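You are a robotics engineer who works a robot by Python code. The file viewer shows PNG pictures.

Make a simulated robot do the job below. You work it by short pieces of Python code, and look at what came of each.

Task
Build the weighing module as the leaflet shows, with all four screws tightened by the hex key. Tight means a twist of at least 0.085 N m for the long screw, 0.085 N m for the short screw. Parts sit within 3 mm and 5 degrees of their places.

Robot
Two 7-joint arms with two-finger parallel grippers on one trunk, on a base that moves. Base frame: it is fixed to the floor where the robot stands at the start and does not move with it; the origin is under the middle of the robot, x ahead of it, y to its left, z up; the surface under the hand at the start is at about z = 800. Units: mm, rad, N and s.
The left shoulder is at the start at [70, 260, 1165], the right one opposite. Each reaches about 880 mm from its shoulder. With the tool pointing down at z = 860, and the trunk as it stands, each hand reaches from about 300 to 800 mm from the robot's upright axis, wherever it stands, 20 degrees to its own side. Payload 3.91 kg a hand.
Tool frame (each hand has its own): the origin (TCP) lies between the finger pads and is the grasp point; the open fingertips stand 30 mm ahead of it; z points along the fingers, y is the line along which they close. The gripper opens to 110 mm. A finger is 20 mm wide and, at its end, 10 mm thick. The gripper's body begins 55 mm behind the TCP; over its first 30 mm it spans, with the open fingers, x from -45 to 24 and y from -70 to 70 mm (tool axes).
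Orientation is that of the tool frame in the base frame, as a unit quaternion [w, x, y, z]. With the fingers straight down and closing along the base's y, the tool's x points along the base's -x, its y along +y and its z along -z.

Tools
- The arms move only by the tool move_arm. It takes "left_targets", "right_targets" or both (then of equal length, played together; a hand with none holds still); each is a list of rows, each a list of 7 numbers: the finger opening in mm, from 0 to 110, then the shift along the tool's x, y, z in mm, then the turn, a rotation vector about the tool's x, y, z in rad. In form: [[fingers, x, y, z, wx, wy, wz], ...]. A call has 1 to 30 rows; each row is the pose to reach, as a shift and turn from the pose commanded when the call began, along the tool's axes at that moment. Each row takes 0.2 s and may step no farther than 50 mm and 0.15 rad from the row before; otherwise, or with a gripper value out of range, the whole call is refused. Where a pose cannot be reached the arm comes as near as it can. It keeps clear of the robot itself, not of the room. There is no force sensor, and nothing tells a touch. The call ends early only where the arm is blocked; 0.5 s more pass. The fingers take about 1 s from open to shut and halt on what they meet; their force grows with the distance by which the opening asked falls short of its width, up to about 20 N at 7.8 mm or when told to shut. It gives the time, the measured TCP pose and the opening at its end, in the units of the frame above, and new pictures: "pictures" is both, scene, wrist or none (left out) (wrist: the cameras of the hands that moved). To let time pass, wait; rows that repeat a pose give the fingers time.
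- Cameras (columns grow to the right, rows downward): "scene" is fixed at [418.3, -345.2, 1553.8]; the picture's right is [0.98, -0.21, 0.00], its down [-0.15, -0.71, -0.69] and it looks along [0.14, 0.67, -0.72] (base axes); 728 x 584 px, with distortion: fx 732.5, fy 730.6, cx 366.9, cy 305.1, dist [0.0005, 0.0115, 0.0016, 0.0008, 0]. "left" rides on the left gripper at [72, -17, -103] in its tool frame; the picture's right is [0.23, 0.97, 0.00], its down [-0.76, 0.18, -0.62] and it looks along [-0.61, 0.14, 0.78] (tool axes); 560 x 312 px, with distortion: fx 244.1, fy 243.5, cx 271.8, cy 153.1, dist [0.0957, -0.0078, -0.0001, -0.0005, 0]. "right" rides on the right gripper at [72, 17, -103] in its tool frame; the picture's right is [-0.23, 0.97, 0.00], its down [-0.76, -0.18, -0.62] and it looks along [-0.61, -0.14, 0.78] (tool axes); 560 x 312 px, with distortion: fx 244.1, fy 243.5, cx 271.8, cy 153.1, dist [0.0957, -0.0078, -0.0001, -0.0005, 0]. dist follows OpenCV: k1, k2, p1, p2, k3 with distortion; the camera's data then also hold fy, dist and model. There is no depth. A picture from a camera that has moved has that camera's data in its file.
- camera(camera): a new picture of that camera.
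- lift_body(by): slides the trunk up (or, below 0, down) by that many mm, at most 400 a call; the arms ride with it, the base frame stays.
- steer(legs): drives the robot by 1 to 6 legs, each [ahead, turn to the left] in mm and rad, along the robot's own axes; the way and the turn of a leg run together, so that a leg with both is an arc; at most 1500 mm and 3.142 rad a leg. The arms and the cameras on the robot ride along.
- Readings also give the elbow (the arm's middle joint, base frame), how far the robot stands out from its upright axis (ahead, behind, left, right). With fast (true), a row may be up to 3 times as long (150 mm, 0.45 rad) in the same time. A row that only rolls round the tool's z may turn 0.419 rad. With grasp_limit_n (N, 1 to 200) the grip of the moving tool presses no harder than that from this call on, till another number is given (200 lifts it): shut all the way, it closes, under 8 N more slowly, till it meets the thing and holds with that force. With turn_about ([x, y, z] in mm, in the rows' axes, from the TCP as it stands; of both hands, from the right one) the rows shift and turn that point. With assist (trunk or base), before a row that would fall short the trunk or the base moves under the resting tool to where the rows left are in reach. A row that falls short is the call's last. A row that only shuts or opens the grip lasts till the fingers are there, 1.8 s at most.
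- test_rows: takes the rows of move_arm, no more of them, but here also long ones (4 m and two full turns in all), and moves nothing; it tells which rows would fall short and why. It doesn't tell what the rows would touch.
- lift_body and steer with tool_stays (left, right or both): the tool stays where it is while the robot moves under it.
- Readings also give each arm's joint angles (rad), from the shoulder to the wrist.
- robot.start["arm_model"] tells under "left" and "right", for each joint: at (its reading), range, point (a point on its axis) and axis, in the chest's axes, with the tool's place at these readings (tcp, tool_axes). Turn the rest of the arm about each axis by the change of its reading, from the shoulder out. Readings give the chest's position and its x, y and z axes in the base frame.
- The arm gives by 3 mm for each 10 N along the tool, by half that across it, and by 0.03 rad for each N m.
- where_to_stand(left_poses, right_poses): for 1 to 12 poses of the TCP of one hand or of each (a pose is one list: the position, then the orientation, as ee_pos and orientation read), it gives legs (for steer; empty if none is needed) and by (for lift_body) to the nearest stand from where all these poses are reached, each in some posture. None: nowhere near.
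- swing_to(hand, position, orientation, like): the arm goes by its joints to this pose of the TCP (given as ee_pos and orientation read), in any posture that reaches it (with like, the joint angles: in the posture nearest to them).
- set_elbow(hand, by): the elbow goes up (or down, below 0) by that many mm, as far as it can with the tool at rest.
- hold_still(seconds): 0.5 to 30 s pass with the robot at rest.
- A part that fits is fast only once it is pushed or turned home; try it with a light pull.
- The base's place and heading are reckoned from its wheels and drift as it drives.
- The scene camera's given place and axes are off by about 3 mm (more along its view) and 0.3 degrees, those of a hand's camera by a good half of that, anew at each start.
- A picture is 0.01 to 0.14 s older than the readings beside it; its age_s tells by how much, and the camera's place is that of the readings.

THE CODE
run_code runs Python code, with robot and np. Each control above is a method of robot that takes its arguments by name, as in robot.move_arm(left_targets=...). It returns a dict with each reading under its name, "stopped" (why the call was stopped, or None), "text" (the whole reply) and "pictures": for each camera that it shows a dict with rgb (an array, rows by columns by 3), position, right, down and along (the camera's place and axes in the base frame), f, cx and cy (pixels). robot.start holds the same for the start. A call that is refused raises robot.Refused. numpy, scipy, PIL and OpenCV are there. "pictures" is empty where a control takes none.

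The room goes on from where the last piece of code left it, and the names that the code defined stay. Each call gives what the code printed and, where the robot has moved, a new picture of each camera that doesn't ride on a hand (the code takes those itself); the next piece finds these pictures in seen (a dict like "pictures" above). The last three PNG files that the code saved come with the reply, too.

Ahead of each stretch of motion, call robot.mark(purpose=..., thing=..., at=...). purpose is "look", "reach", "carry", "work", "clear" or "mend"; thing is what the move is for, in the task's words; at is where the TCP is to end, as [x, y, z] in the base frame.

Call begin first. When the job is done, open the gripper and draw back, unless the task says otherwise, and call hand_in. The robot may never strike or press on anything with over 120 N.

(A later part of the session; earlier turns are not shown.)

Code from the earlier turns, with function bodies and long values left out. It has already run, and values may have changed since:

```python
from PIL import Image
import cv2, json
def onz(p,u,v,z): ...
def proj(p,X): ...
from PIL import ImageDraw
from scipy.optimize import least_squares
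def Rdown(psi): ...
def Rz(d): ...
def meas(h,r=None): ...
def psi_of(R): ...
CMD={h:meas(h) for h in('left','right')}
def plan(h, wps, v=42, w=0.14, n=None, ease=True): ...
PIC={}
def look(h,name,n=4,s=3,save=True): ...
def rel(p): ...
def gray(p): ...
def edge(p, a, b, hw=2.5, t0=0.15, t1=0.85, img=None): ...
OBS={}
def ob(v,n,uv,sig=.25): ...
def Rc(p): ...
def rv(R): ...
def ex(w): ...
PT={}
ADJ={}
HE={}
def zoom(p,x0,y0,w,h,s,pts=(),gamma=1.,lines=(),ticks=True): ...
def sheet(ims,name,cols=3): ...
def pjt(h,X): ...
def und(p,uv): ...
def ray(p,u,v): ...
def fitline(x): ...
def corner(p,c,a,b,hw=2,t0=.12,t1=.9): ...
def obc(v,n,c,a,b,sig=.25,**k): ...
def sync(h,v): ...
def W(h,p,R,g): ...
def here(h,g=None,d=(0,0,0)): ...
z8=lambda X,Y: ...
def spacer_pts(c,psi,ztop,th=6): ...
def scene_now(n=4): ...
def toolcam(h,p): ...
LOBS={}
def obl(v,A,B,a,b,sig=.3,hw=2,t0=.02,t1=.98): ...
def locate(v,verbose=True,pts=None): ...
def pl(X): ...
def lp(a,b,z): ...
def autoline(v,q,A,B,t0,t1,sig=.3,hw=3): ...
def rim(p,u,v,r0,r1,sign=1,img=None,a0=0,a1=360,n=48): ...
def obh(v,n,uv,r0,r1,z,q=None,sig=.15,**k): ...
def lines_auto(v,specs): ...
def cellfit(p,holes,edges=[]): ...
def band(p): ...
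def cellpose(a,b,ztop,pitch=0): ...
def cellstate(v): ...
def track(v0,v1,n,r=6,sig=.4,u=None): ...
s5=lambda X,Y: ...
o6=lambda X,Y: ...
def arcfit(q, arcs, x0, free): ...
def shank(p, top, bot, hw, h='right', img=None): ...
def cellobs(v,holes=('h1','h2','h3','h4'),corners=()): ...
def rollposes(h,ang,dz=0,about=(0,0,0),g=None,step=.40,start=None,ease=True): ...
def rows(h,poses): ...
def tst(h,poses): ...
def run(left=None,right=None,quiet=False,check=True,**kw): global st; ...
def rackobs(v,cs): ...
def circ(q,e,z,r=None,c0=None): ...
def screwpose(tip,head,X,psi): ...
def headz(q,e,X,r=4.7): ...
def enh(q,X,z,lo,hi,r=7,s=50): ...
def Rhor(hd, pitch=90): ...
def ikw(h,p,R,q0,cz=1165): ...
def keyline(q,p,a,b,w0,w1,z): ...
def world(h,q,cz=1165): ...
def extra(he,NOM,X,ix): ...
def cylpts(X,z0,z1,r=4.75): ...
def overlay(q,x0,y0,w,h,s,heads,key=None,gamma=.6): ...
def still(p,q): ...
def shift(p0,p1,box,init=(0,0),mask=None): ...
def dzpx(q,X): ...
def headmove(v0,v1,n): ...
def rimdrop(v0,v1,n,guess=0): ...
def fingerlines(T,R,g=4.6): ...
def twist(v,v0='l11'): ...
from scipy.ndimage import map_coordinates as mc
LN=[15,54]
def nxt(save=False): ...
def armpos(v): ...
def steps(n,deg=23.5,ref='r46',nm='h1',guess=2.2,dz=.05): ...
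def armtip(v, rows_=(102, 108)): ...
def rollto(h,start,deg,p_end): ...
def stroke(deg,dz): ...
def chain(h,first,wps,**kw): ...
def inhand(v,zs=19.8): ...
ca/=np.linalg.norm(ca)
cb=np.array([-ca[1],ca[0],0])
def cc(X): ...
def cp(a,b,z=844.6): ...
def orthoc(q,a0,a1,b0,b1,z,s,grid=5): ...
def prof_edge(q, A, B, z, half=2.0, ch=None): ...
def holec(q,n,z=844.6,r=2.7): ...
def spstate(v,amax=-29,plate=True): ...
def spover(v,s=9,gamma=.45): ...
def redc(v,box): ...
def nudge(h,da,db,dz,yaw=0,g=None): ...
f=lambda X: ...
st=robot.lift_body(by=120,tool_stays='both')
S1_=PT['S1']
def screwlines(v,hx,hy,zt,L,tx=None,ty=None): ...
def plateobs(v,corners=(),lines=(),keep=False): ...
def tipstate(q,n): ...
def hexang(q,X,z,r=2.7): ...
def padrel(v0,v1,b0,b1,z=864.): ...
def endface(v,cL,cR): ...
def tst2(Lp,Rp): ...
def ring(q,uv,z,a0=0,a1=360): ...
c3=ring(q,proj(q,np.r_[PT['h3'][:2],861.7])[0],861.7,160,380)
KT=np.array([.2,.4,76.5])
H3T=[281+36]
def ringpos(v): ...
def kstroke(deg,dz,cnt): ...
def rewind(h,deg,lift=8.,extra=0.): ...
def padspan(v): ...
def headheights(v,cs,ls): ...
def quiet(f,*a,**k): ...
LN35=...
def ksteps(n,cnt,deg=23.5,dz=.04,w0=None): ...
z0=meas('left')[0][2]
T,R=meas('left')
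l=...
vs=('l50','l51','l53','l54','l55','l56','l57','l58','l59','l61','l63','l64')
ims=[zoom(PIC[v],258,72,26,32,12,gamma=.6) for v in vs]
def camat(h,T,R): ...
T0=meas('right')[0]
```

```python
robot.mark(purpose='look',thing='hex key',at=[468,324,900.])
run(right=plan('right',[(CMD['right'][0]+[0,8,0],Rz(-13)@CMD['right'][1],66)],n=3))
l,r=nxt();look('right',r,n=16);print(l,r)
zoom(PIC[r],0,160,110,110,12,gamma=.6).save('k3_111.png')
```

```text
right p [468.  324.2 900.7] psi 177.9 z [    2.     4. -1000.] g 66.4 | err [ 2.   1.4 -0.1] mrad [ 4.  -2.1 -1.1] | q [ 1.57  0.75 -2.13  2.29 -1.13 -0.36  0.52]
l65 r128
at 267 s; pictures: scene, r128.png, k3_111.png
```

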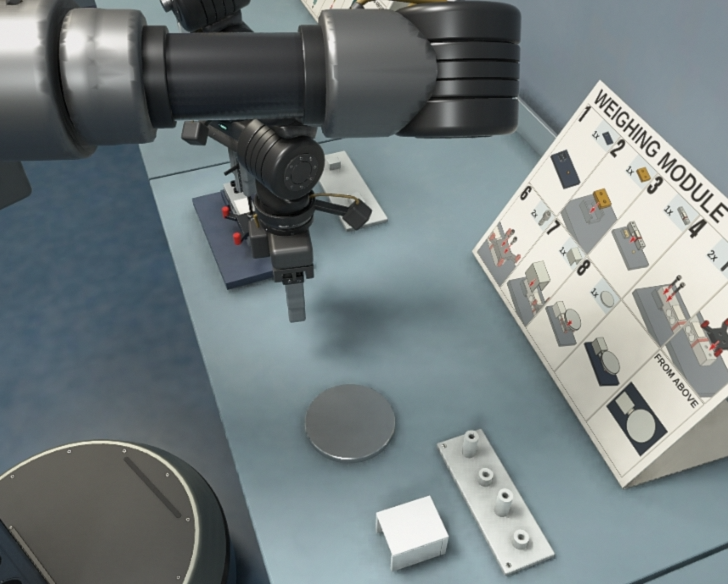

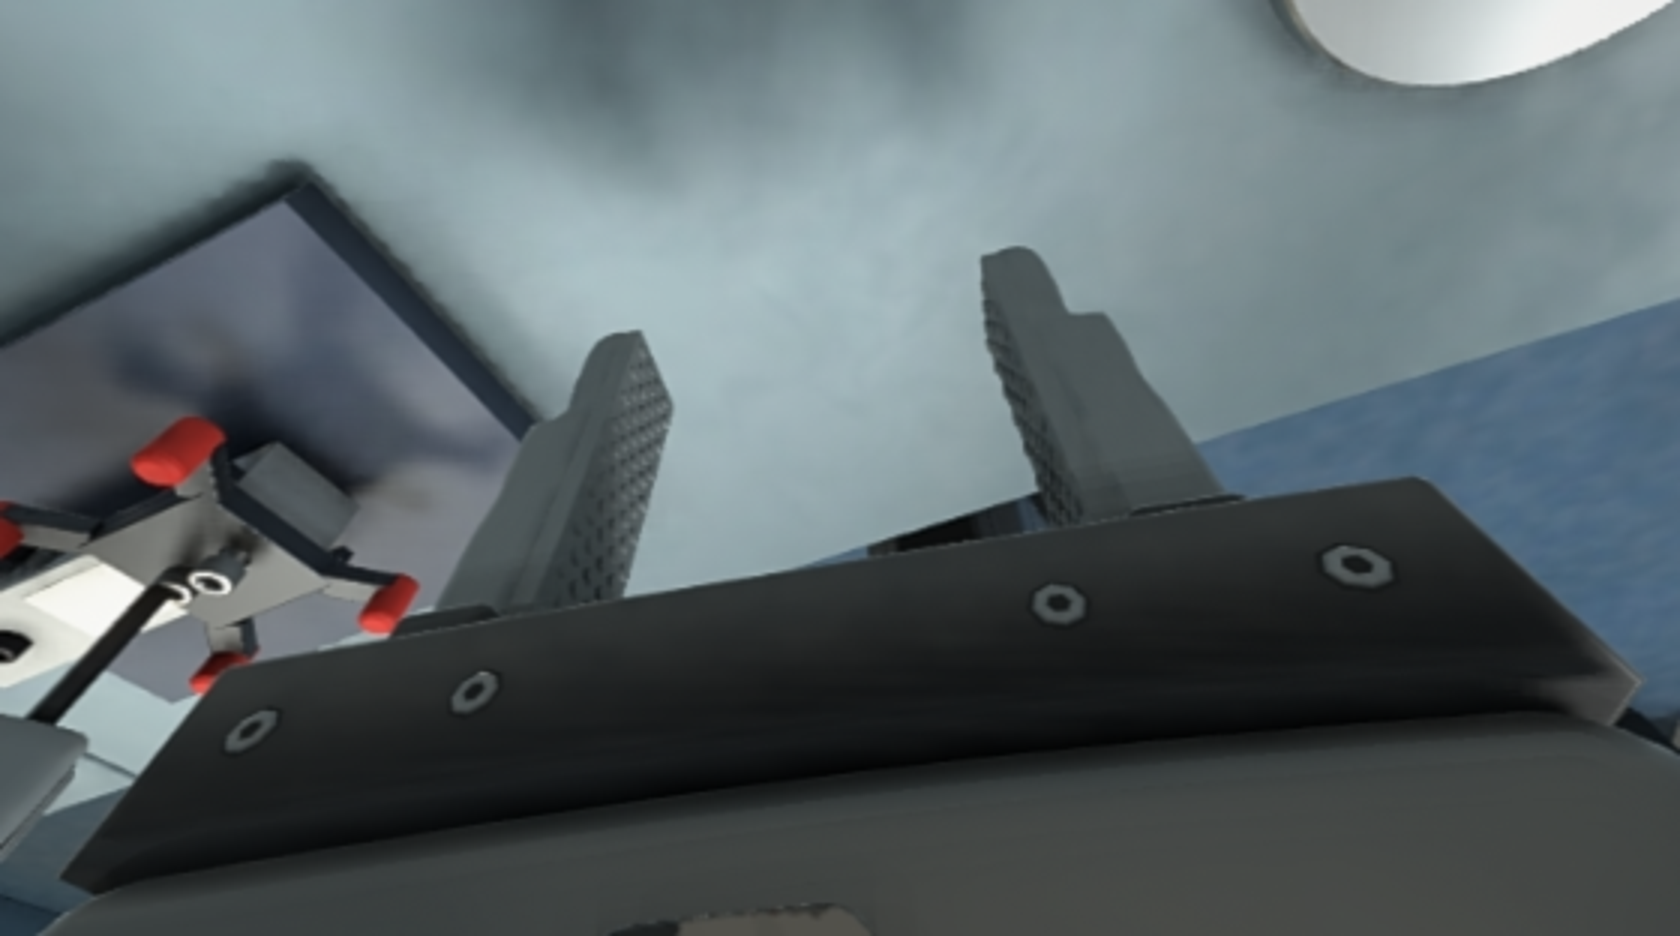

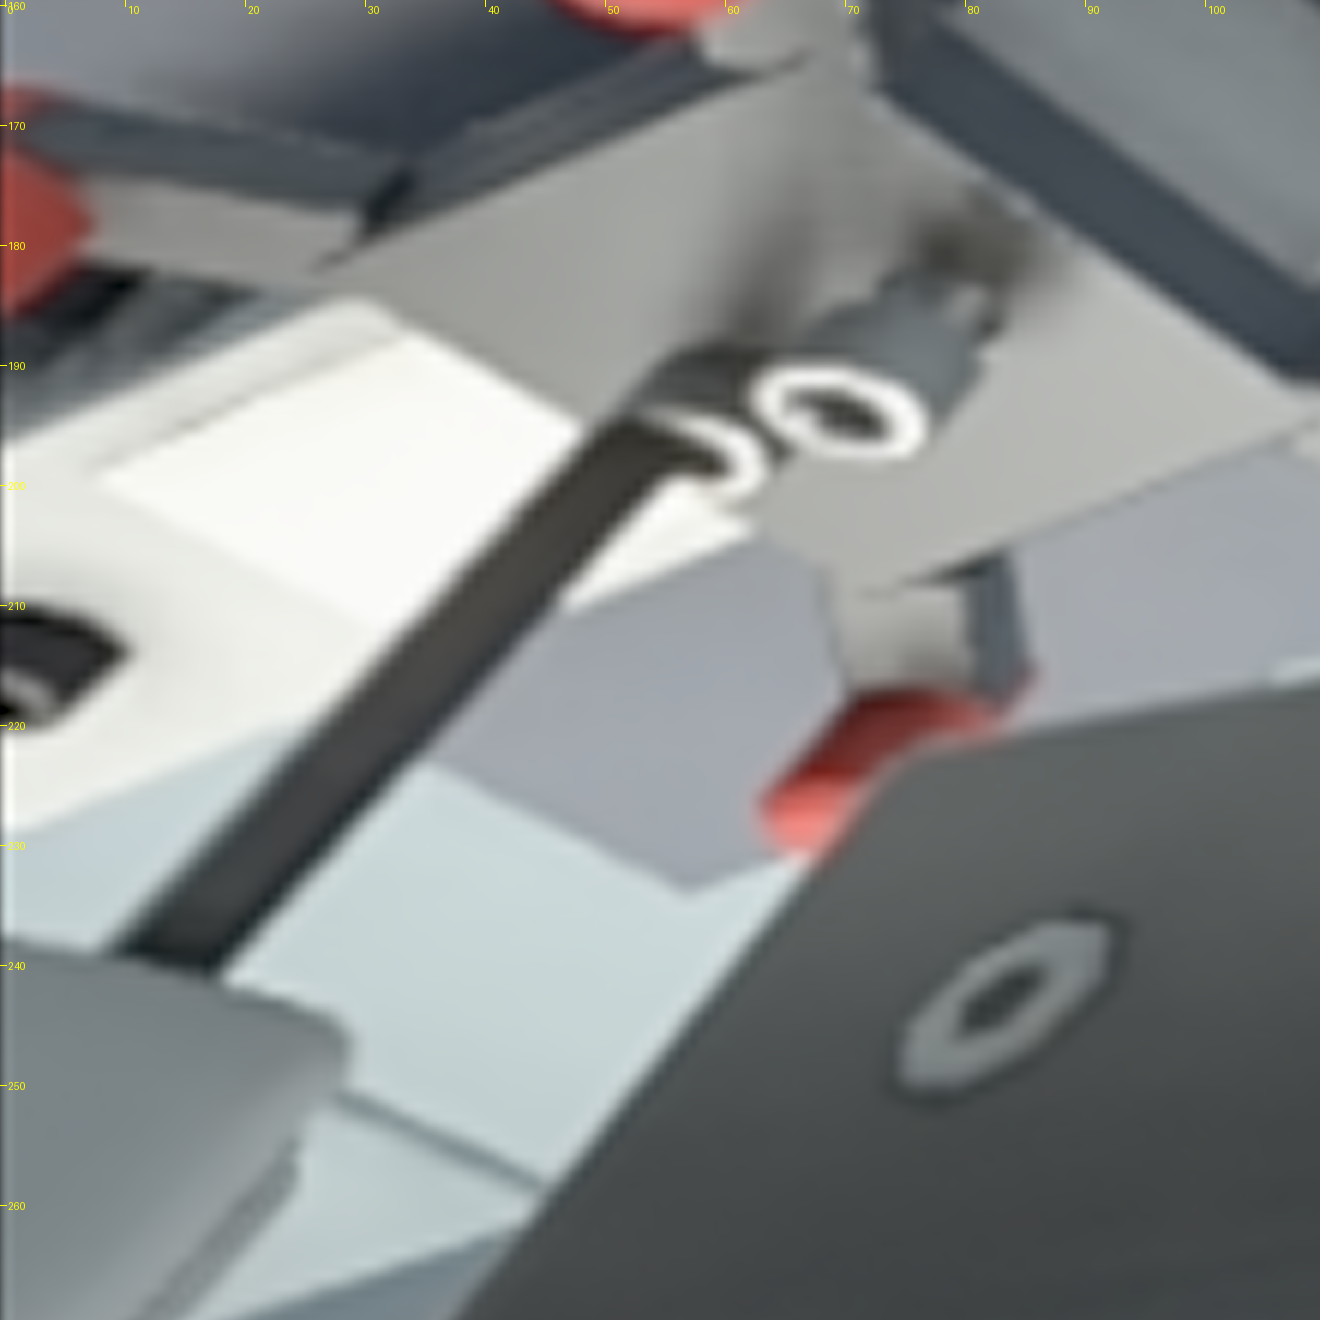

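```python
v='r128';LOBS[v]=[];OBS[v]={};q=locate(v,False)
print(np.round(proj(q,[PT['plC'],PT['plD'],PT['plA'],PT['plB']])))
f=lambda X:proj(q,X)[0]
obc(v,'plC',f(PT['plC']),f(PT['plC']+(PT['plB']-PT['plC'])*.25),f(PT['plC']+(PT['plD']-PT['plC'])*.6),hw=2.5,sig=.35)
e4=rim(PIC[v],69.5,194,2,9,sign=-1,n=48)
PT['t4']=np.r_[PT['h4'][:2],862.6]
c4,r4,ee=circ(q,e4,862.6,c0=(69.5,194));print(cc(c4),r4,ee);ob(v,'t4',f(c4),.2)
obc(v,'plA',np.array([57,234.]),np.array([37,224.]),np.array([66,230.5]),hw=2,sig=.4)
q=locate(v);QR2=q
ql=quiet(plateobs,'l65',*LN35);T,R=ql['tcp'];print('left',T,psi_of(R))
def keyaxis(v,q,T,R,a=(49,201),b=(21,232),hw=3.3,y0=.4):
    a=np.array(a,float);b=np.array(b,float);d=(b-a)/np.linalg.norm(b-a);n=np.array([d[1],-d[0]]);ns=[]
    for s in(1,-1):
        e=edge(PIC[v],a+s*hw*n,b+s*hw*n,2.5,0,1);l=fitline(und(PIC[v],e));m=Rc(q)@l;m/=np.linalg.norm(m);ns.append(m if not ns or m@ns[0]>0 else -m)
    N=R.T@(ns[0]+ns[1]);C=R.T@(q['position']-T)
    return [round(float((N@C-N[1]*y0-N[2]*z)/N[0]),2) for z in(31,73.3)]
print('key x at z=31,73:',keyaxis(v,q,T,R))
zoom(q,0,170,100,100,12,gamma=.6,lines=[proj(q,c) for c in fingerlines(T,R)]+[proj(q,cylpts(PT['h3'],z,0,4.8)[0]) for z in(859,)]+[proj(q,cylpts(PT['h4'],862.6,0,4.8)[0])]).save('k3_112.png')
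```

```text
[[ 95.  66.]
 [204. 179.]
 [ 58. 234.]
 [-89. 161.]]
r128 plC [-0.81  0.23]
[  7.34  -0.03 862.6 ] 4.965012843680353 0.16444680208672446
r128 plA [-0.13  0.07]
r128 TCP [468.22 323.52 900.42] psi 178.08 zax [   -0.1      2.57 -1000.  ] vs reading [ 0.22 -0.68 -0.28] res {'plC': (-0.25, 0.14), 't4': (0.09, -0.16), 'plA': (0.14, 0.19)}
left [428.98 517.58 932.72] 36.64198957089642
key x at z=31,73: [-0.76, -2.03]
at 267 s; pictures: k3_112.png
```

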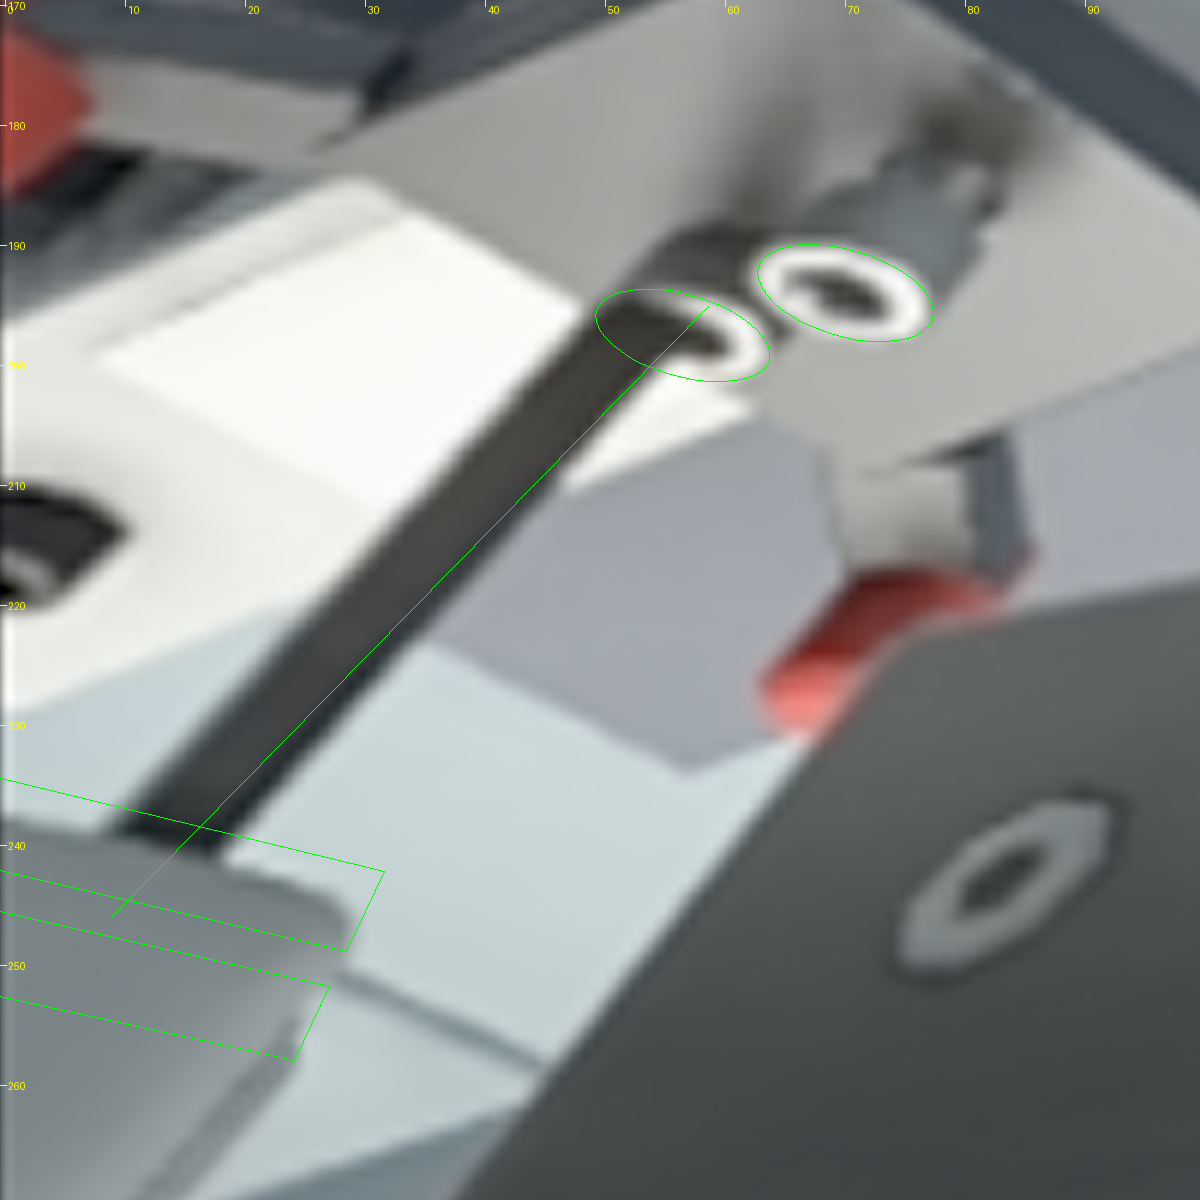

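```python
def patch(q,c,z,r=6,s=25):
    n=int(2*r*s);yy,xx=np.meshgrid(c[1]+r-(np.arange(n)+.5)/s,c[0]+r-(np.arange(n)+.5)/s)
    u=proj(q,np.c_[xx.ravel(),yy.ravel(),np.full(n*n,z)]).astype(np.float32).reshape(n,n,2);return cv2.remap(gray(q).astype(np.float32),u[...,0],u[...,1],cv2.INTER_CUBIC)
def nimg(a,lo=2,hi=99): l_,h_=np.percentile(a,[lo,hi]);return Image.fromarray((np.clip((a-l_)/(h_-l_),0,1)*255).astype(np.uint8)).convert('RGB')
def hexc(q,X,z,r):
    a=np.radians(np.arange(0,360,5));u=proj(q,np.c_[X[0]+r*np.cos(a),X[1]+r*np.sin(a),np.full(len(a),z)]);p_=mc(gray(q),[u[:,1],u[:,0]],order=3);return (p_*np.exp(-6j*a)).mean()
hd=lambda c:round(float(np.degrees(-np.angle(-c))/6%60),1)
acc=[];cs=[]
for i in range(49,66):
    v='l%d'%i;q=ADJ[v] if v in ADJ else locate(v,False);uv=proj(q,PT['t4'])[0]
    if uv[1]>90 and 235<uv[0]<305: continue
    e=rim(q,*uv,4.3,8.5,sign=-1,n=36);c,r_,e_=circ(q,e,862.6,c0=uv);c6=hexc(q,c,862.6,2.7);cs.append(c6);acc.append(patch(q,c,862.6));print(v,'%.0f'%psi_of(q['tcp'][1]),round(r_,2),hd(c6),round(abs(c6),2))
print('mean',hd(np.mean(cs)),abs(np.mean(cs)))
ims=[nimg(np.mean(acc,0),30,99)]
for v,(x,y,z) in(('r105',(-.55,.15,25.2)),('r106',(-.55,.15,25.2)),('r107',(-.55,.15,25.2)),('r109',(-.9,.15,25.2)),('r110',(-.9,.15,25.2))):
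    q=locate(v,False);T,R=q['tcp'];c=T+R@[x,y,z];ims.append(nimg(patch(q,c,c[2])));print(v,'%.1f'%psi_of(R),[(hd(hexc(q,c,c[2],r)),round(abs(hexc(q,c,c[2],r)),1)) for r in(2.5,2.8,3.1)])
for v,c in(('r95',S1_),('r96',S1_+[-.1,-.2,0]),('r103',np.array([659,-25.7,826.6])),('r104',None),('r102',np.r_[c3[0][:2],862] if False else cp(-8.6,.13,862.))):
    q=ADJ[v]
    if c is None: c=onz(q,272.2,116.3,826.6)
    ims.append(nimg(patch(q,c,c[2])));print(v,[(hd(hexc(q,c,c[2],r)),round(abs(hexc(q,c,c[2],r)),1)) for r in(2.5,2.8,3.1)])
sheet(ims,'hex113.png',6)
```

```text
l49 -2 5.06 43.6 0.41
l50 -2 5.06 56.1 0.12
l51 -2 5.06 0.2 0.38
l53 34 5.03 27.2 1.18
l55 36 5.02 34.1 1.1
l57 37 5.05 32.4 1.4
l59 154 4.73 39.7 0.22
l60 131 4.73 4.3 0.73
l61 107 4.85 3.1 0.67
l62 84 4.88 43.6 1.07
l63 60 4.91 37.3 1.05
l64 37 5.0 32.2 1.33
l65 37 5.0 29.8 1.18
mean 34.4 0.4527517514327635
r105 100.5 [(12.1, 1.8), (11.6, 2.1), (13.3, 1.9)]
r106 100.6 [(40.2, 1.0), (39.7, 1.0), (36.7, 0.3)]
r107 119.0 [(47.4, 2.8), (44.7, 3.2), (42.5, 3.8)]
r109 119.0 [(46.7, 1.3), (43.4, 2.5), (43.0, 4.1)]
r110 81.2 [(35.1, 3.4), (34.9, 4.9), (34.6, 5.7)]
r95 [(14.7, 2.7), (15.2, 3.4), (16.3, 3.4)]
r96 [(17.9, 4.7), (17.3, 5.3), (17.7, 4.1)]
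r103 [(23.6, 0.2), (38.7, 0.8), (41.1, 1.9)]
r104 [(12.0, 1.8), (12.0, 2.4), (13.4, 2.1)]
r102 [(30.2, 2.4), (35.5, 2.9), (39.5, 3.7)]
at 267 s; pictures: hex113.png
```

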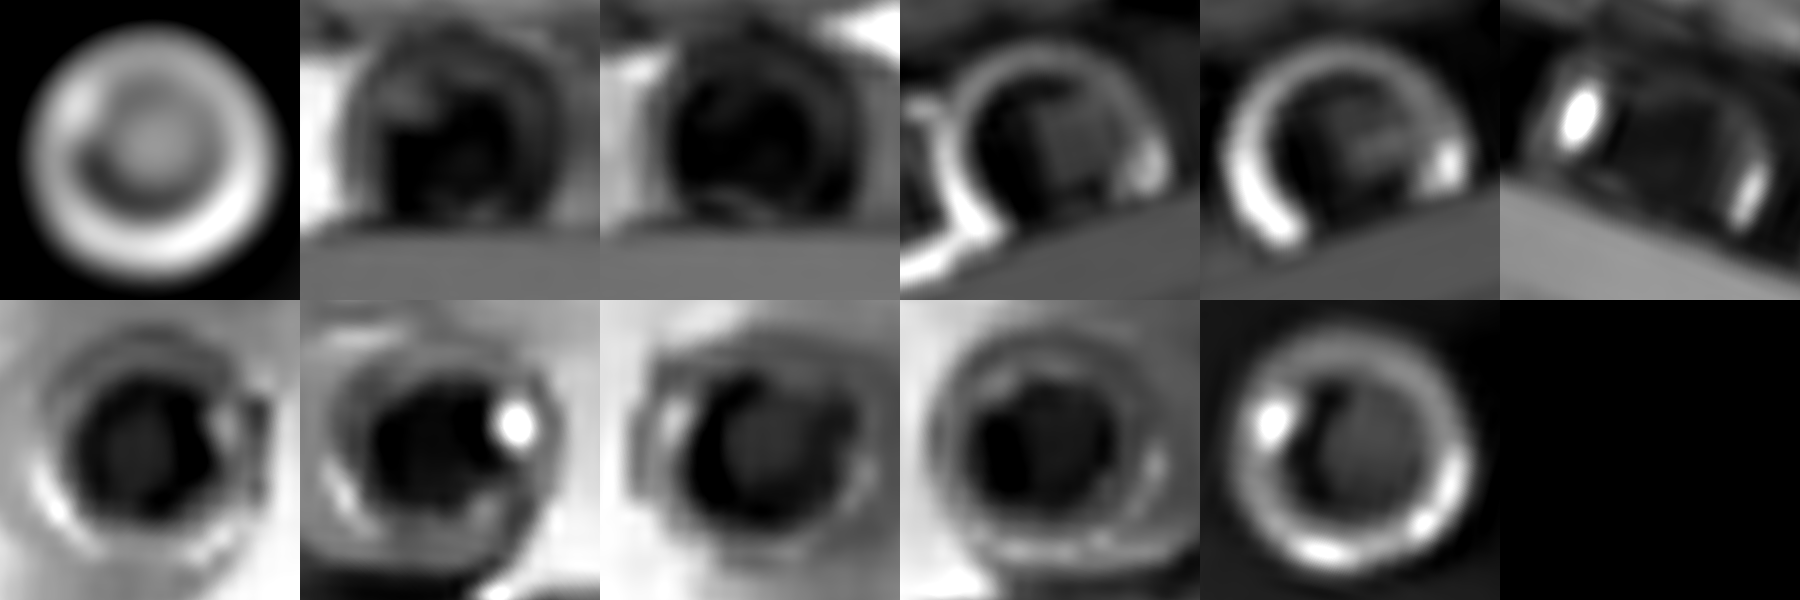

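```python
def hexfit(q,c,sig,depth=3.6,af=5.3,rch=3.2,rmax=3.7,mask=None,ths=np.arange(0,60,5)):
    uv=proj(q,c)[0];k=5;hw=10;x0,y0=int(uv[0])-hw,int(uv[1])-hw;n=2*hw+1
    uu,vv=np.meshgrid(x0+(np.arange(n*k)-(k-1)/2)/k,y0+(np.arange(n*k)-(k-1)/2)/k)
    d=np.c_[und(q,np.c_[uu.ravel(),vv.ravel()])[:,:2],np.ones(uu.size)]@Rc(q).T
    P0=(q['position']+d*((c[2]-q['position'][2])/d[:,2:]))[:,:2]-c[:2];P1=(q['position']+d*((c[2]-depth-q['position'][2])/d[:,2:]))[:,:2]-c[:2]
    r=np.linalg.norm(P0,axis=1);a=np.arctan2(P0[:,1],P0[:,0]);g=gray(q)[y0:y0+n,x0:x0+n]
    ds=lambda m:cv2.GaussianBlur(m.reshape(n*k,n*k).astype(np.float32),(0,0),sig*k)[k//2::k,k//2::k].ravel()
    use=ds(r)<rmax
    if mask is not None: use&=mask(uu,vv)[k//2::k,k//2::k].ravel()
    out=[]
    for th in ths:
        N=np.array([[np.cos(t),np.sin(t)] for t in np.radians(th+30+60*np.arange(6))])
        in0=(P0@N.T).max(1)<af/2;in1=(P1@N.T).max(1)<af/2
        fl=in0&in1;wl=in0&~in1;rg=~in0&(r<4.8);ou=r>=4.8;ch=rg&(r<rch)
        a1=np.arctan2(P1[:,1],P1[:,0])
        B=[fl,wl,wl*np.cos(a1),wl*np.sin(a1),ou]+[rg*f_(m*a) for m in(1,2,3) for f_ in(np.cos,np.sin)]+[rg]
        A=np.array([ds(b*1.) for b in B]).T[use];y=g.ravel()[use];x=np.linalg.lstsq(np.r_[A,.02*np.eye(A.shape[1])],np.r_[y,np.zeros(A.shape[1])],rcond=None)[0];out.append(np.sqrt(np.mean((A@x-y)**2)))
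    out=np.array(out);cc_=(out*np.exp(-6j*np.radians(ths))).mean();return out,hd(cc_),round(abs(cc_)/out.mean(),3)
print(np.shape(und(PIC['r95'],np.array([[1.,2],[3,4]]))))
for v,c in(('r95',S1_),('r96',S1_+[-.1,-.2,0]),('r103',np.array([659,-25.7,826.6])),('r104',onz(ADJ['r104'],272.2,116.3,826.6)),('r102',cp(-8.6,.13,862.))):
    print(v,hexfit(ADJ[v],c,.75)[1:])
for v,(x,y,z) in(('r106',(-.55,.15,25.2)),('r107',(-.55,.15,25.2)),('r109',(-.9,.15,25.2)),('r110',(-.9,.15,25.2)),('r111',(-.9,.15,25.2))):
    q=locate(v,False);T,R=q['tcp'];print(v,hexfit(q,T+R@[x,y,z],.75,mask=lambda u,v:u<275)[1:])
tot=0
for i in(49,50,51,53,55,57,59,60,61,62,63,64,65):
    v='l%d'%i;q=ADJ[v] if v in ADJ else locate(v,False);uv=proj(q,PT['t4'])[0]
    e=rim(q,*uv,4.3,8.5,sign=-1,n=36);c=circ(q,e,862.6,c0=uv)[0];o=hexfit(q,c,1.2);print(v,'%.0f'%psi_of(q['tcp'][1]),o[1:]);tot=tot+o[0]/o[0].mean()
print(np.round(tot,2))
for v in('l49',):
    q=ADJ[v]
```

```text
(2, 2)
r95 (14.4, 0.039)
r96 (20.5, 0.024)
r103 (35.9, 0.016)
r104 (12.2, 0.053)
r102 (39.7, 0.032)
r106 (34.1, 0.006)
r107 (12.3, 0.025)
r109 (9.1, 0.012)
r110 (34.2, 0.063)
r111 (34.5, 0.058)
l49 -2 (36.5, 0.003)
l50 -2 (10.9, 0.004)
l51 -2 (8.2, 0.009)
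l53 34 (24.4, 0.015)
l55 36 (29.5, 0.009)
l57 37 (27.4, 0.013)
l59 154 (45.3, 0.039)
l60 131 (5.7, 0.033)
l61 107 (42.7, 0.054)
l62 84 (5.3, 0.009)
l63 60 (42.9, 0.016)
l64 37 (31.2, 0.013)
l65 37 (27.4, 0.01)
[13.05 13.14 13.22 13.12 13.01 12.96 12.93 12.95 12.92 12.86 12.88 12.96]
at 267 s; pictures: none, as the robot has not moved
```

```python
KT=np.array([-2.0,.4,73.4])
robot.mark(purpose='mend',thing='short screw',at=[426.6,516.9,935.])
print(CMD['left'][0],meas('left')[0])
up_=here('left',d=(0,0,7.5));Re=Rdown(0)
# true TCP is about CMD+(0.7,-0.5) here
tgt=np.r_[(PT['h3']-Re@KT)[:2]-[.7,-.5],up_[0][2]]
ps=[up_]+rollto('left',up_,-((0-psi_of(up_[1]))%360),tgt)
e=ps[-1];ps.append((e[0]-[0,0,2.2],e[1],e[2]))
run(left=ps)
l,r=nxt();look('left',l,n=10,save=False);look('right',r,n=10,save=False);print(l,r)
sheet([zoom(PIC[l],240,66,48,45,16,gamma=.7),zoom(PIC[r],35,178,50,45,16,gamma=.7)],'k3_114.png',2)
```

```text
[428.43 517.85 929.  ] [429.1 517.7 932.6]
left p [427.3 515.4 934.2] psi -0.0 z [    0.     2. -1000.] g 4.6 | err [ 1.37 -1.91 -0.1 ] mrad [ 2. -0.  0.] | q [ 1.57 -0.3  -1.85  1.41 -1.29  0.04  2.69]
l66 r129
at 271 s; pictures: scene, k3_114.png
```

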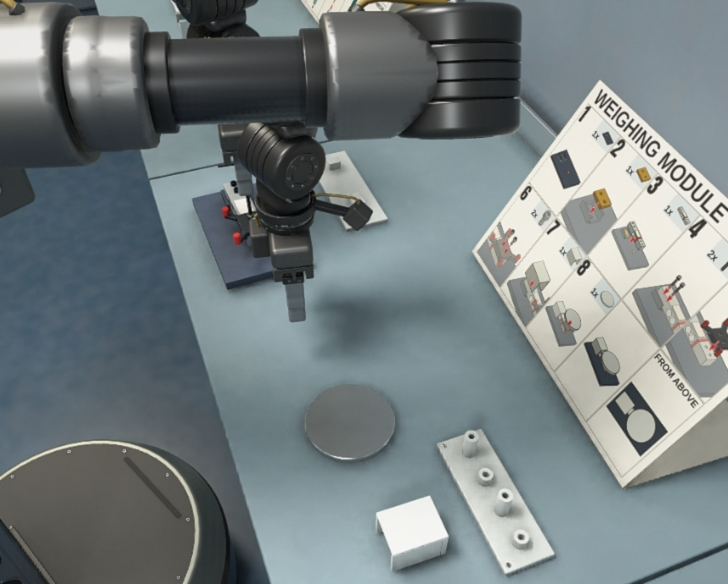

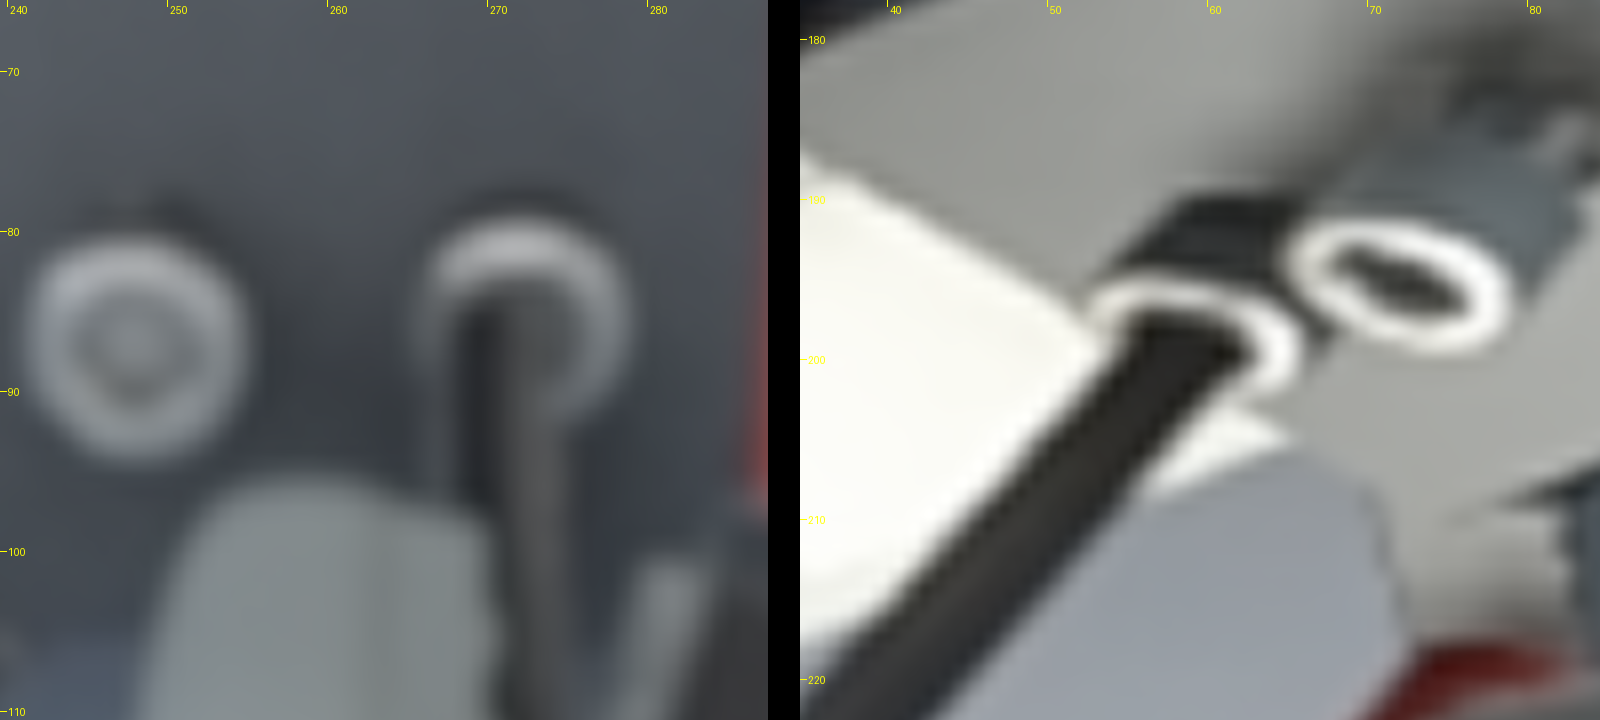

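```python
def relocate(r,ref='r128'):
    # small drift of the resting right camera, as a turn
    q0=ADJ[ref];bs=[(40,132,80,166),(75,140,125,185),(85,55,115,80),(112,186,145,215)];cs=np.array([[(b[0]+b[2])/2,(b[1]+b[3])/2] for b in bs])
    i0=shift(PIC[ref],PIC[r],bs[0],init=(1,.5));sh=np.array([shift(PIC[ref],PIC[r],b,init=i0) for b in bs])
    X=[q0['position']+ray(q0,*c)/np.linalg.norm(ray(q0,*c))*260 for c in cs]
    def mk(w):
        q=dict(PIC[r]);M=ex(w)@Rc(q0);q.update(position=q0['position'],right=M[:,0],down=M[:,1],along=M[:,2]);return q
    o=least_squares(lambda w:(proj(mk(w/1e3),X)-cs-sh).ravel(),np.zeros(3),loss='soft_l1',f_scale=.3);ADJ[r]=mk(o.x/1e3);return ADJ[r],np.abs(o.fun).max()
def keyplane(r,n,ztop):
    q=ADJ[r];X=np.r_[PT[n][:2],ztop];a,b=proj(q,[X+[0,0,9],X+[0,0,28]]);d=(b-a)/np.linalg.norm(b-a);nn=np.array([d[1],-d[0]]);ns=[]
    for s in(1,-1):
        e=edge(PIC[r],a+s*3.3*nn,b+s*3.3*nn,3,0,1);l_=fitline(und(PIC[r],e));m=Rc(q)@l_;m/=np.linalg.norm(m);ns.append(m if not ns or m@ns[0]>0 else -m)
    N=ns[0]+ns[1];N/=np.linalg.norm(N)
    if N@cb<0:N=-N
    return N,float(N@(q['position']-X))/np.linalg.norm(N[:2])
def keyoff(l,r,n,ztop):
    q,e=relocate(r);N,off=keyplane(r,n,ztop);Nh=N[:2]/np.linalg.norm(N[:2])
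    T,R=meas('left');ql=camat('left',T,R);uv=ringpos(l);zt=T[2]-ztop
    c=onz(toolcam('left',PIC[l]),*uv,zt);d=R@(np.r_[KT[:2],zt]-c)
    A=np.array([Nh,R[:2,1]]);x=np.linalg.solve(A,[off,d@R[:,1]]);x=np.r_[x,0]
    print('side off %.2f (drift fit %.2f) left-cam off (a,b) %.2f %.2f -> both (a,b) %.2f %.2f; tip above %.1f'%(off,e,d@ca,d@cb,x@ca,x@cb,zt-KT[2]));return x@ca,x@cb
print(pjt('left',KT),ringpos(l))
keyoff(l,r,'h3',859.1)
q=ADJ[r];zoom(q,35,178,50,45,16,gamma=.7,lines=[proj(q,cylpts(PT['h3'],859.1,0,4.8)[0]),proj(q,cylpts(PT['h4'],862.6,0,4.8)[0]),proj(q,[np.r_[PT['h3'][:2],859.1],np.r_[PT['h3'][:2],880]])]).save('k3_115.png')
```

```text
[[270.92  87.57]] [271.94  85.96]
side off -0.19 (drift fit 0.79) left-cam off (a,b) 0.76 0.56 -> both (a,b) 0.65 0.01; tip above 1.7
at 271 s; pictures: k3_115.png
```

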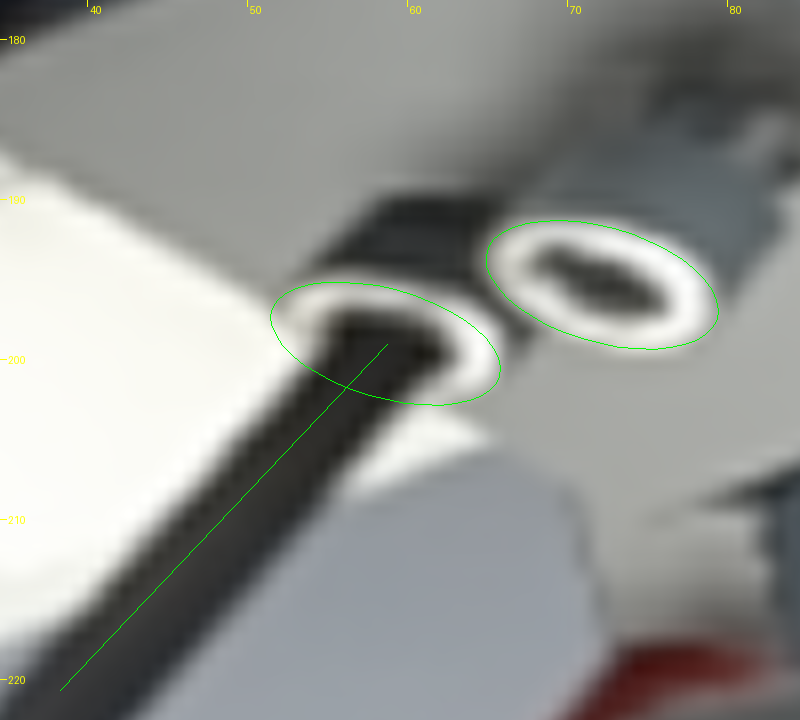

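```python
KT=np.array([-2.0,.2,73.4])
run(left=[nudge('left',-.8,0,-1.0)])
l,r=nxt();print(l,r,ringpos(l));keyoff(l,r,'h3',859.1)
def fingerz(r,ref):
    q,_=relocate(r);q0=ADJ[ref]
    s=shift(PIC[ref],PIC[r],FBOX);u=np.array([(FBOX[0]+FBOX[2])/2,(FBOX[1]+FBOX[3])/2])
    X=q0['position']+ray(q0,*u)/np.linalg.norm(ray(q0,*u))*245;s=s-(proj(q,X)[0]-u);k=proj(q,X+[0,0,1])[0]-proj(q,X)[0];return round(float(s@k/(k@k)),2)
zoom(PIC[r],0,178,90,100,10,gamma=.7).save('k3_116.png')
```

```text
left p [425.9 518.6 933.8] psi -0.1 z [    2.     2. -1000.] g 4.6 | err [0.12 0.51 0.5 ] mrad [ 2. -2. -2.] | q [ 1.57 -0.29 -1.86  1.42 -1.29  0.04  2.68]
l67 r130 [270.06  86.62]
side off -0.02 (drift fit 0.72) left-cam off (a,b) -0.46 0.12 -> both (a,b) -0.52 -0.18; tip above 1.3
at 272 s; pictures: scene, k3_116.png
```

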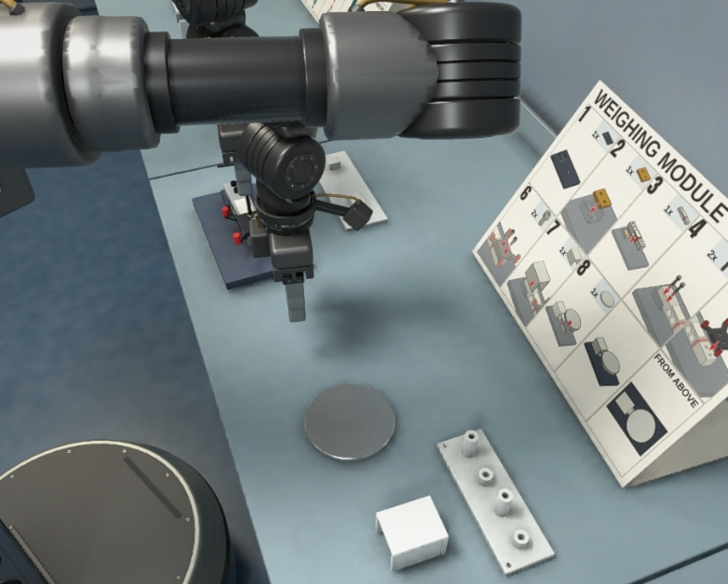

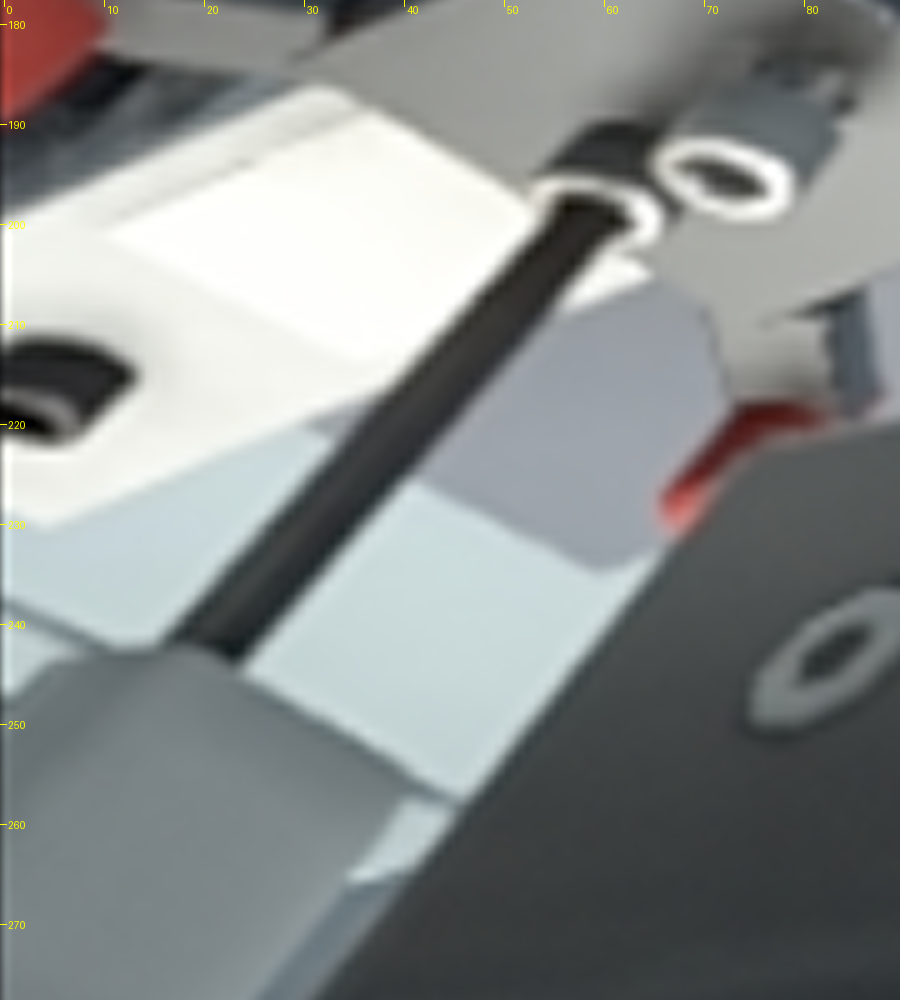

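```python
def seek(n,zrest,nmax=7,deg=10,ztop=859.1,cnt=None):
    for i in range(nmax+1):
        T,R=meas('left');l,r=nxt()
        print(l,r,'psi %.1f'%psi_of(R),'z',T[2],'err',np.round(T-CMD['left'][0],2),'ring',ringpos(l),'arm',armpos(l),end=' | ');keyoff(l,r,n,ztop)
        if T[2]<zrest-1.3: print('IN');return True
        if i<nmax:
            run(left=rollposes('left',np.radians(deg),about=(KT[0],KT[1],0),step=.18,ease=False),quiet=True)
            if cnt is not None: cnt[0]+=deg
    return False
run(left=[nudge('left',.2,.1,-1.8),nudge('left',.2,.1,-4.0)])
ok=seek('h3',932.6)
l,r='l%d'%LN[0],'r%d'%LN[1]
sheet([zoom(PIC[l],240,66,48,45,16,gamma=.7),zoom(PIC[r],0,178,90,90,8,gamma=.7)],'k3_117.png',2)
```

```text
left p [426.6 516.5 929.8] psi -0.1 z [    2.     2. -1000.] g 4.6 | err [ 0.69 -1.42  0.5 ] mrad [ 2. -2. -2.] | q [ 1.56 -0.29 -1.86  1.41 -1.28  0.04  2.68]
l68 r131 psi -0.1 z 929.8 err [ 0.69 -1.42  0.5 ] ring [270.68  87.75] arm [-6.42  6.43] | side off -0.04 (drift fit 0.63) left-cam off (a,b) -0.01 0.98 -> both (a,b) -0.23 -0.12; tip above -2.7
IN
at 272 s; pictures: scene, k3_117.png
```

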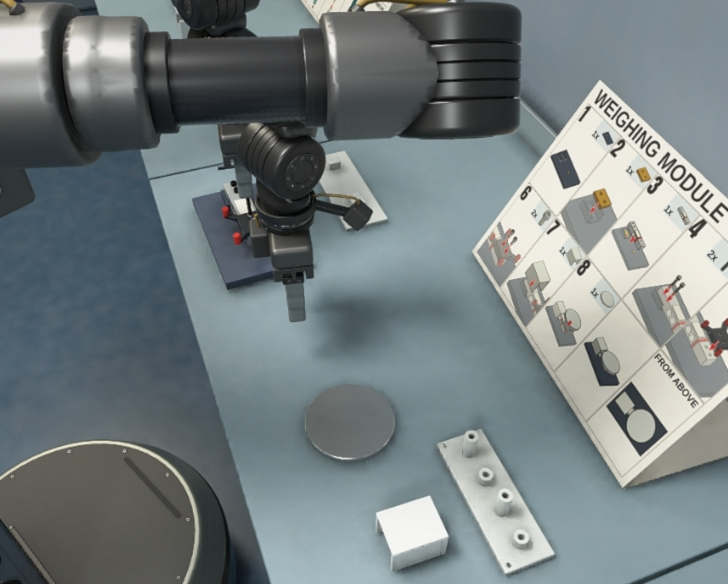

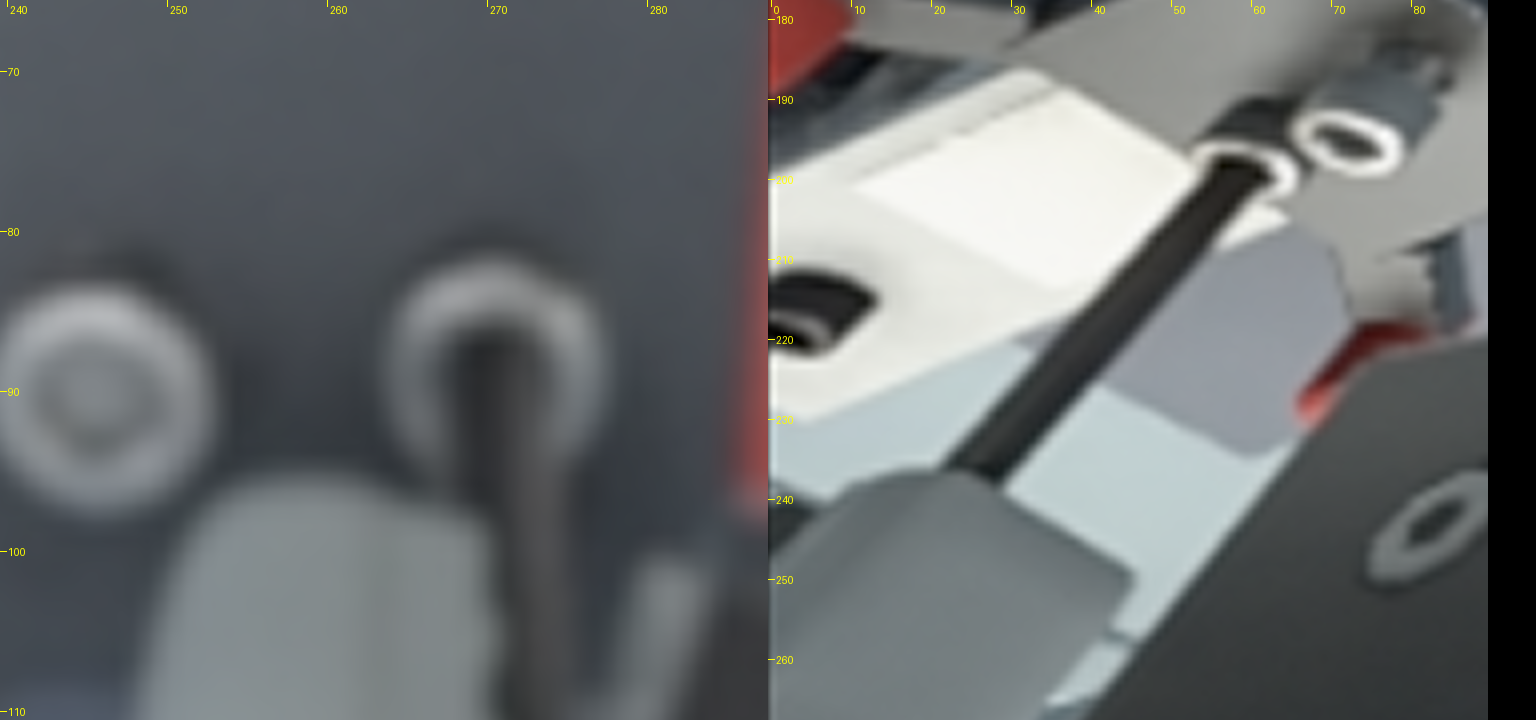

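```python
def ksteps(n,cnt,deg=23.5,dz=.04,w0=4.6):
    for i in range(n):
        if st['left_joint angles'][6]-np.radians(deg)<-2.92: print('end of roll');break
        run(left=rollposes('left',np.radians(deg),dz=dz,about=(KT[0],KT[1],0),step=.418,ease=False),quiet=True);cnt[0]+=deg
        l,r=nxt();T,R=meas('left');e=rv(R@CMD['left'][1].T)*1e3;ap=armpos(l);w=st['left_gripper_width']
        print(l,r,cnt,'psi %.1f'%psi_of(R),'T',T,'e',np.round(e,1),'w',w,'arm',ap,'j7',st['left_joint angles'][6])
        if w>w0+.35 or ap[1]<5.6 or ap[0]<-7.3: print('LOAD');break
    return 'l%d'%LN[0],'r%d'%LN[1]
robot.mark(purpose='work',thing='short screw',at=[426.6,516.5,928.5])
run(left=[nudge('left',0,0,-2.2)]);C3=[0]
l,r=ksteps(8,C3)
sheet([zoom(PIC[v],250,70,56,100,7,gamma=.6) for v in ('l68',l)]+[zoom(PIC[r],0,178,90,90,7,gamma=.7)],'k3_118.png',3)
```

```text
left p [426.7 516.4 929.8] psi -0.1 z [    0.     2. -1000.] g 4.6 | err [ 0.79 -1.52  2.7 ] mrad [ 2. -0. -2.] | q [ 1.56 -0.3  -1.86  1.41 -1.28  0.04  2.68]
l69 r132 [23.5] psi -23.1 T [426.2 517.3 928.1] e [4.3 1.1 7.5] w 4.7 arm [-2.04  3.03] j7 2.302
LOAD
at 274 s; pictures: scene, k3_118.png
```

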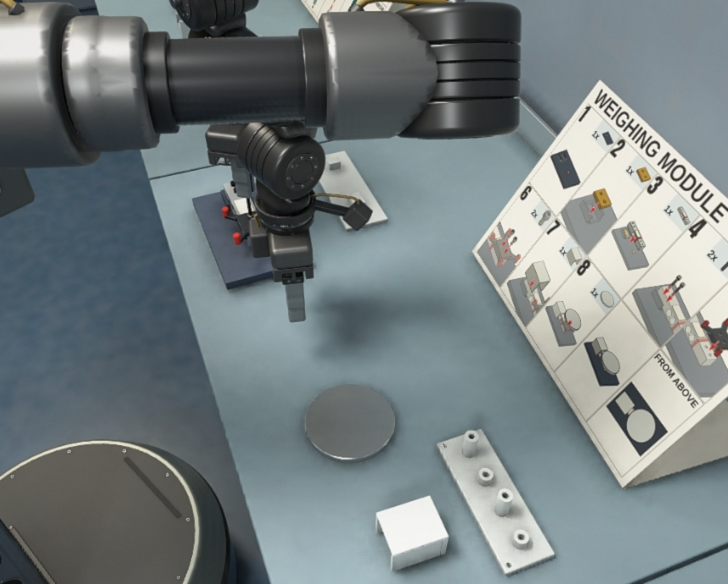

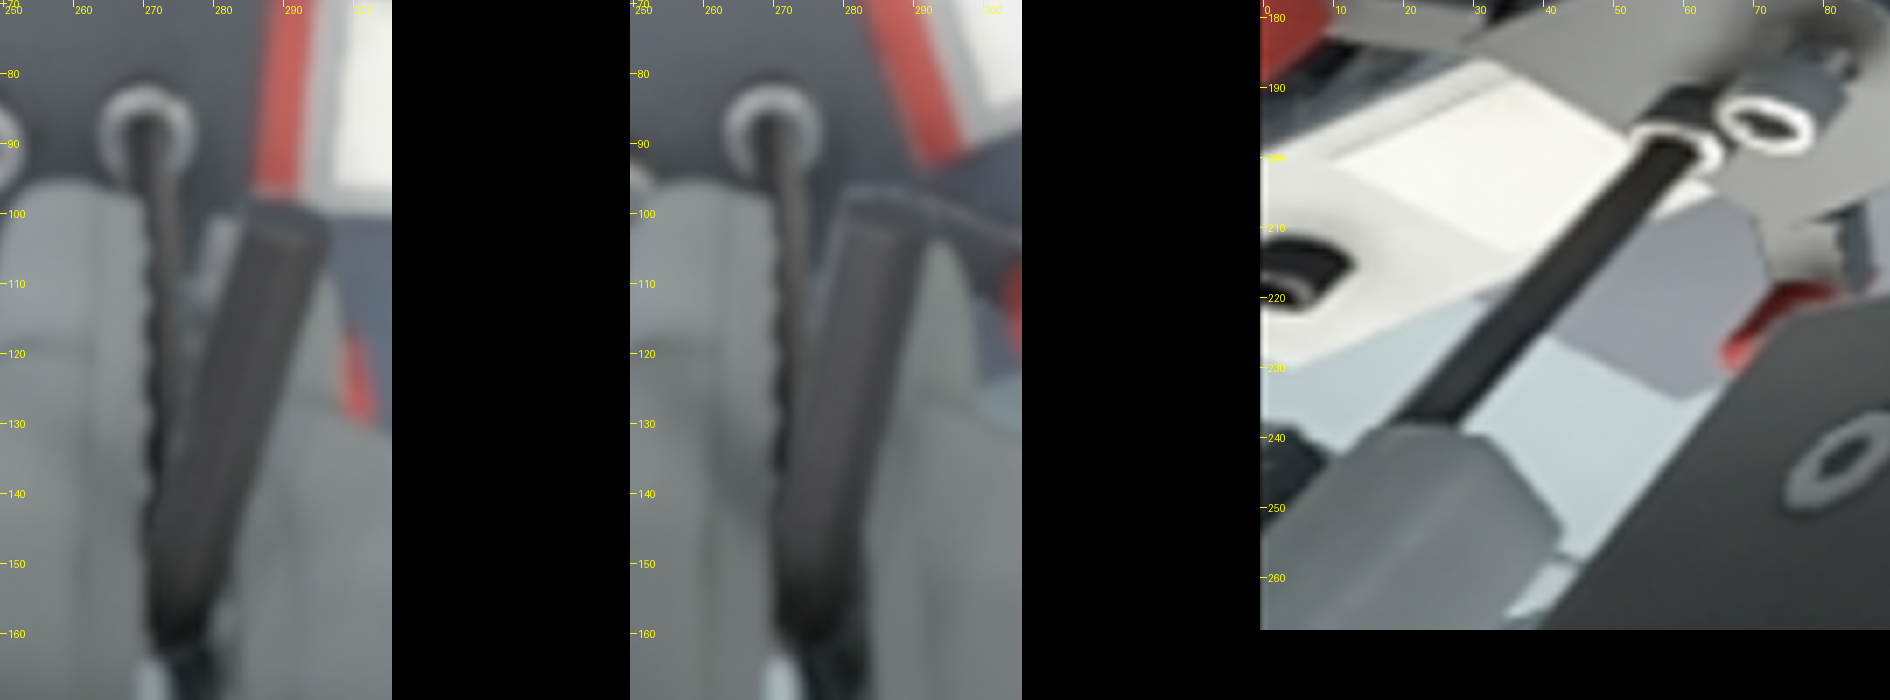

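```python
run(left=rollposes('left',np.radians(10),about=(KT[0],KT[1],0),step=.15,ease=False))
l,r=nxt();print(l,r,relocate(r)[1])
sheet([zoom(PIC[v],250,70,56,100,7,gamma=.6) for v in ('l69',l,'l47')]+[zoom(PIC[r],20,178,65,90,6,gamma=.7)],'k3_119.png',4)
```

```text
left p [427.8 518.1 929.9] psi -33.2 z [   -5.     4. -1000.] g 5.6 | err [ 1.66 -0.95  2.84] mrad [3.6 5.2 4.5] | q [ 1.61 -0.31 -1.93  1.42 -1.22  0.09  2.13]
l70 r133 0.6888773431030777
at 274 s; pictures: scene, k3_119.png
```

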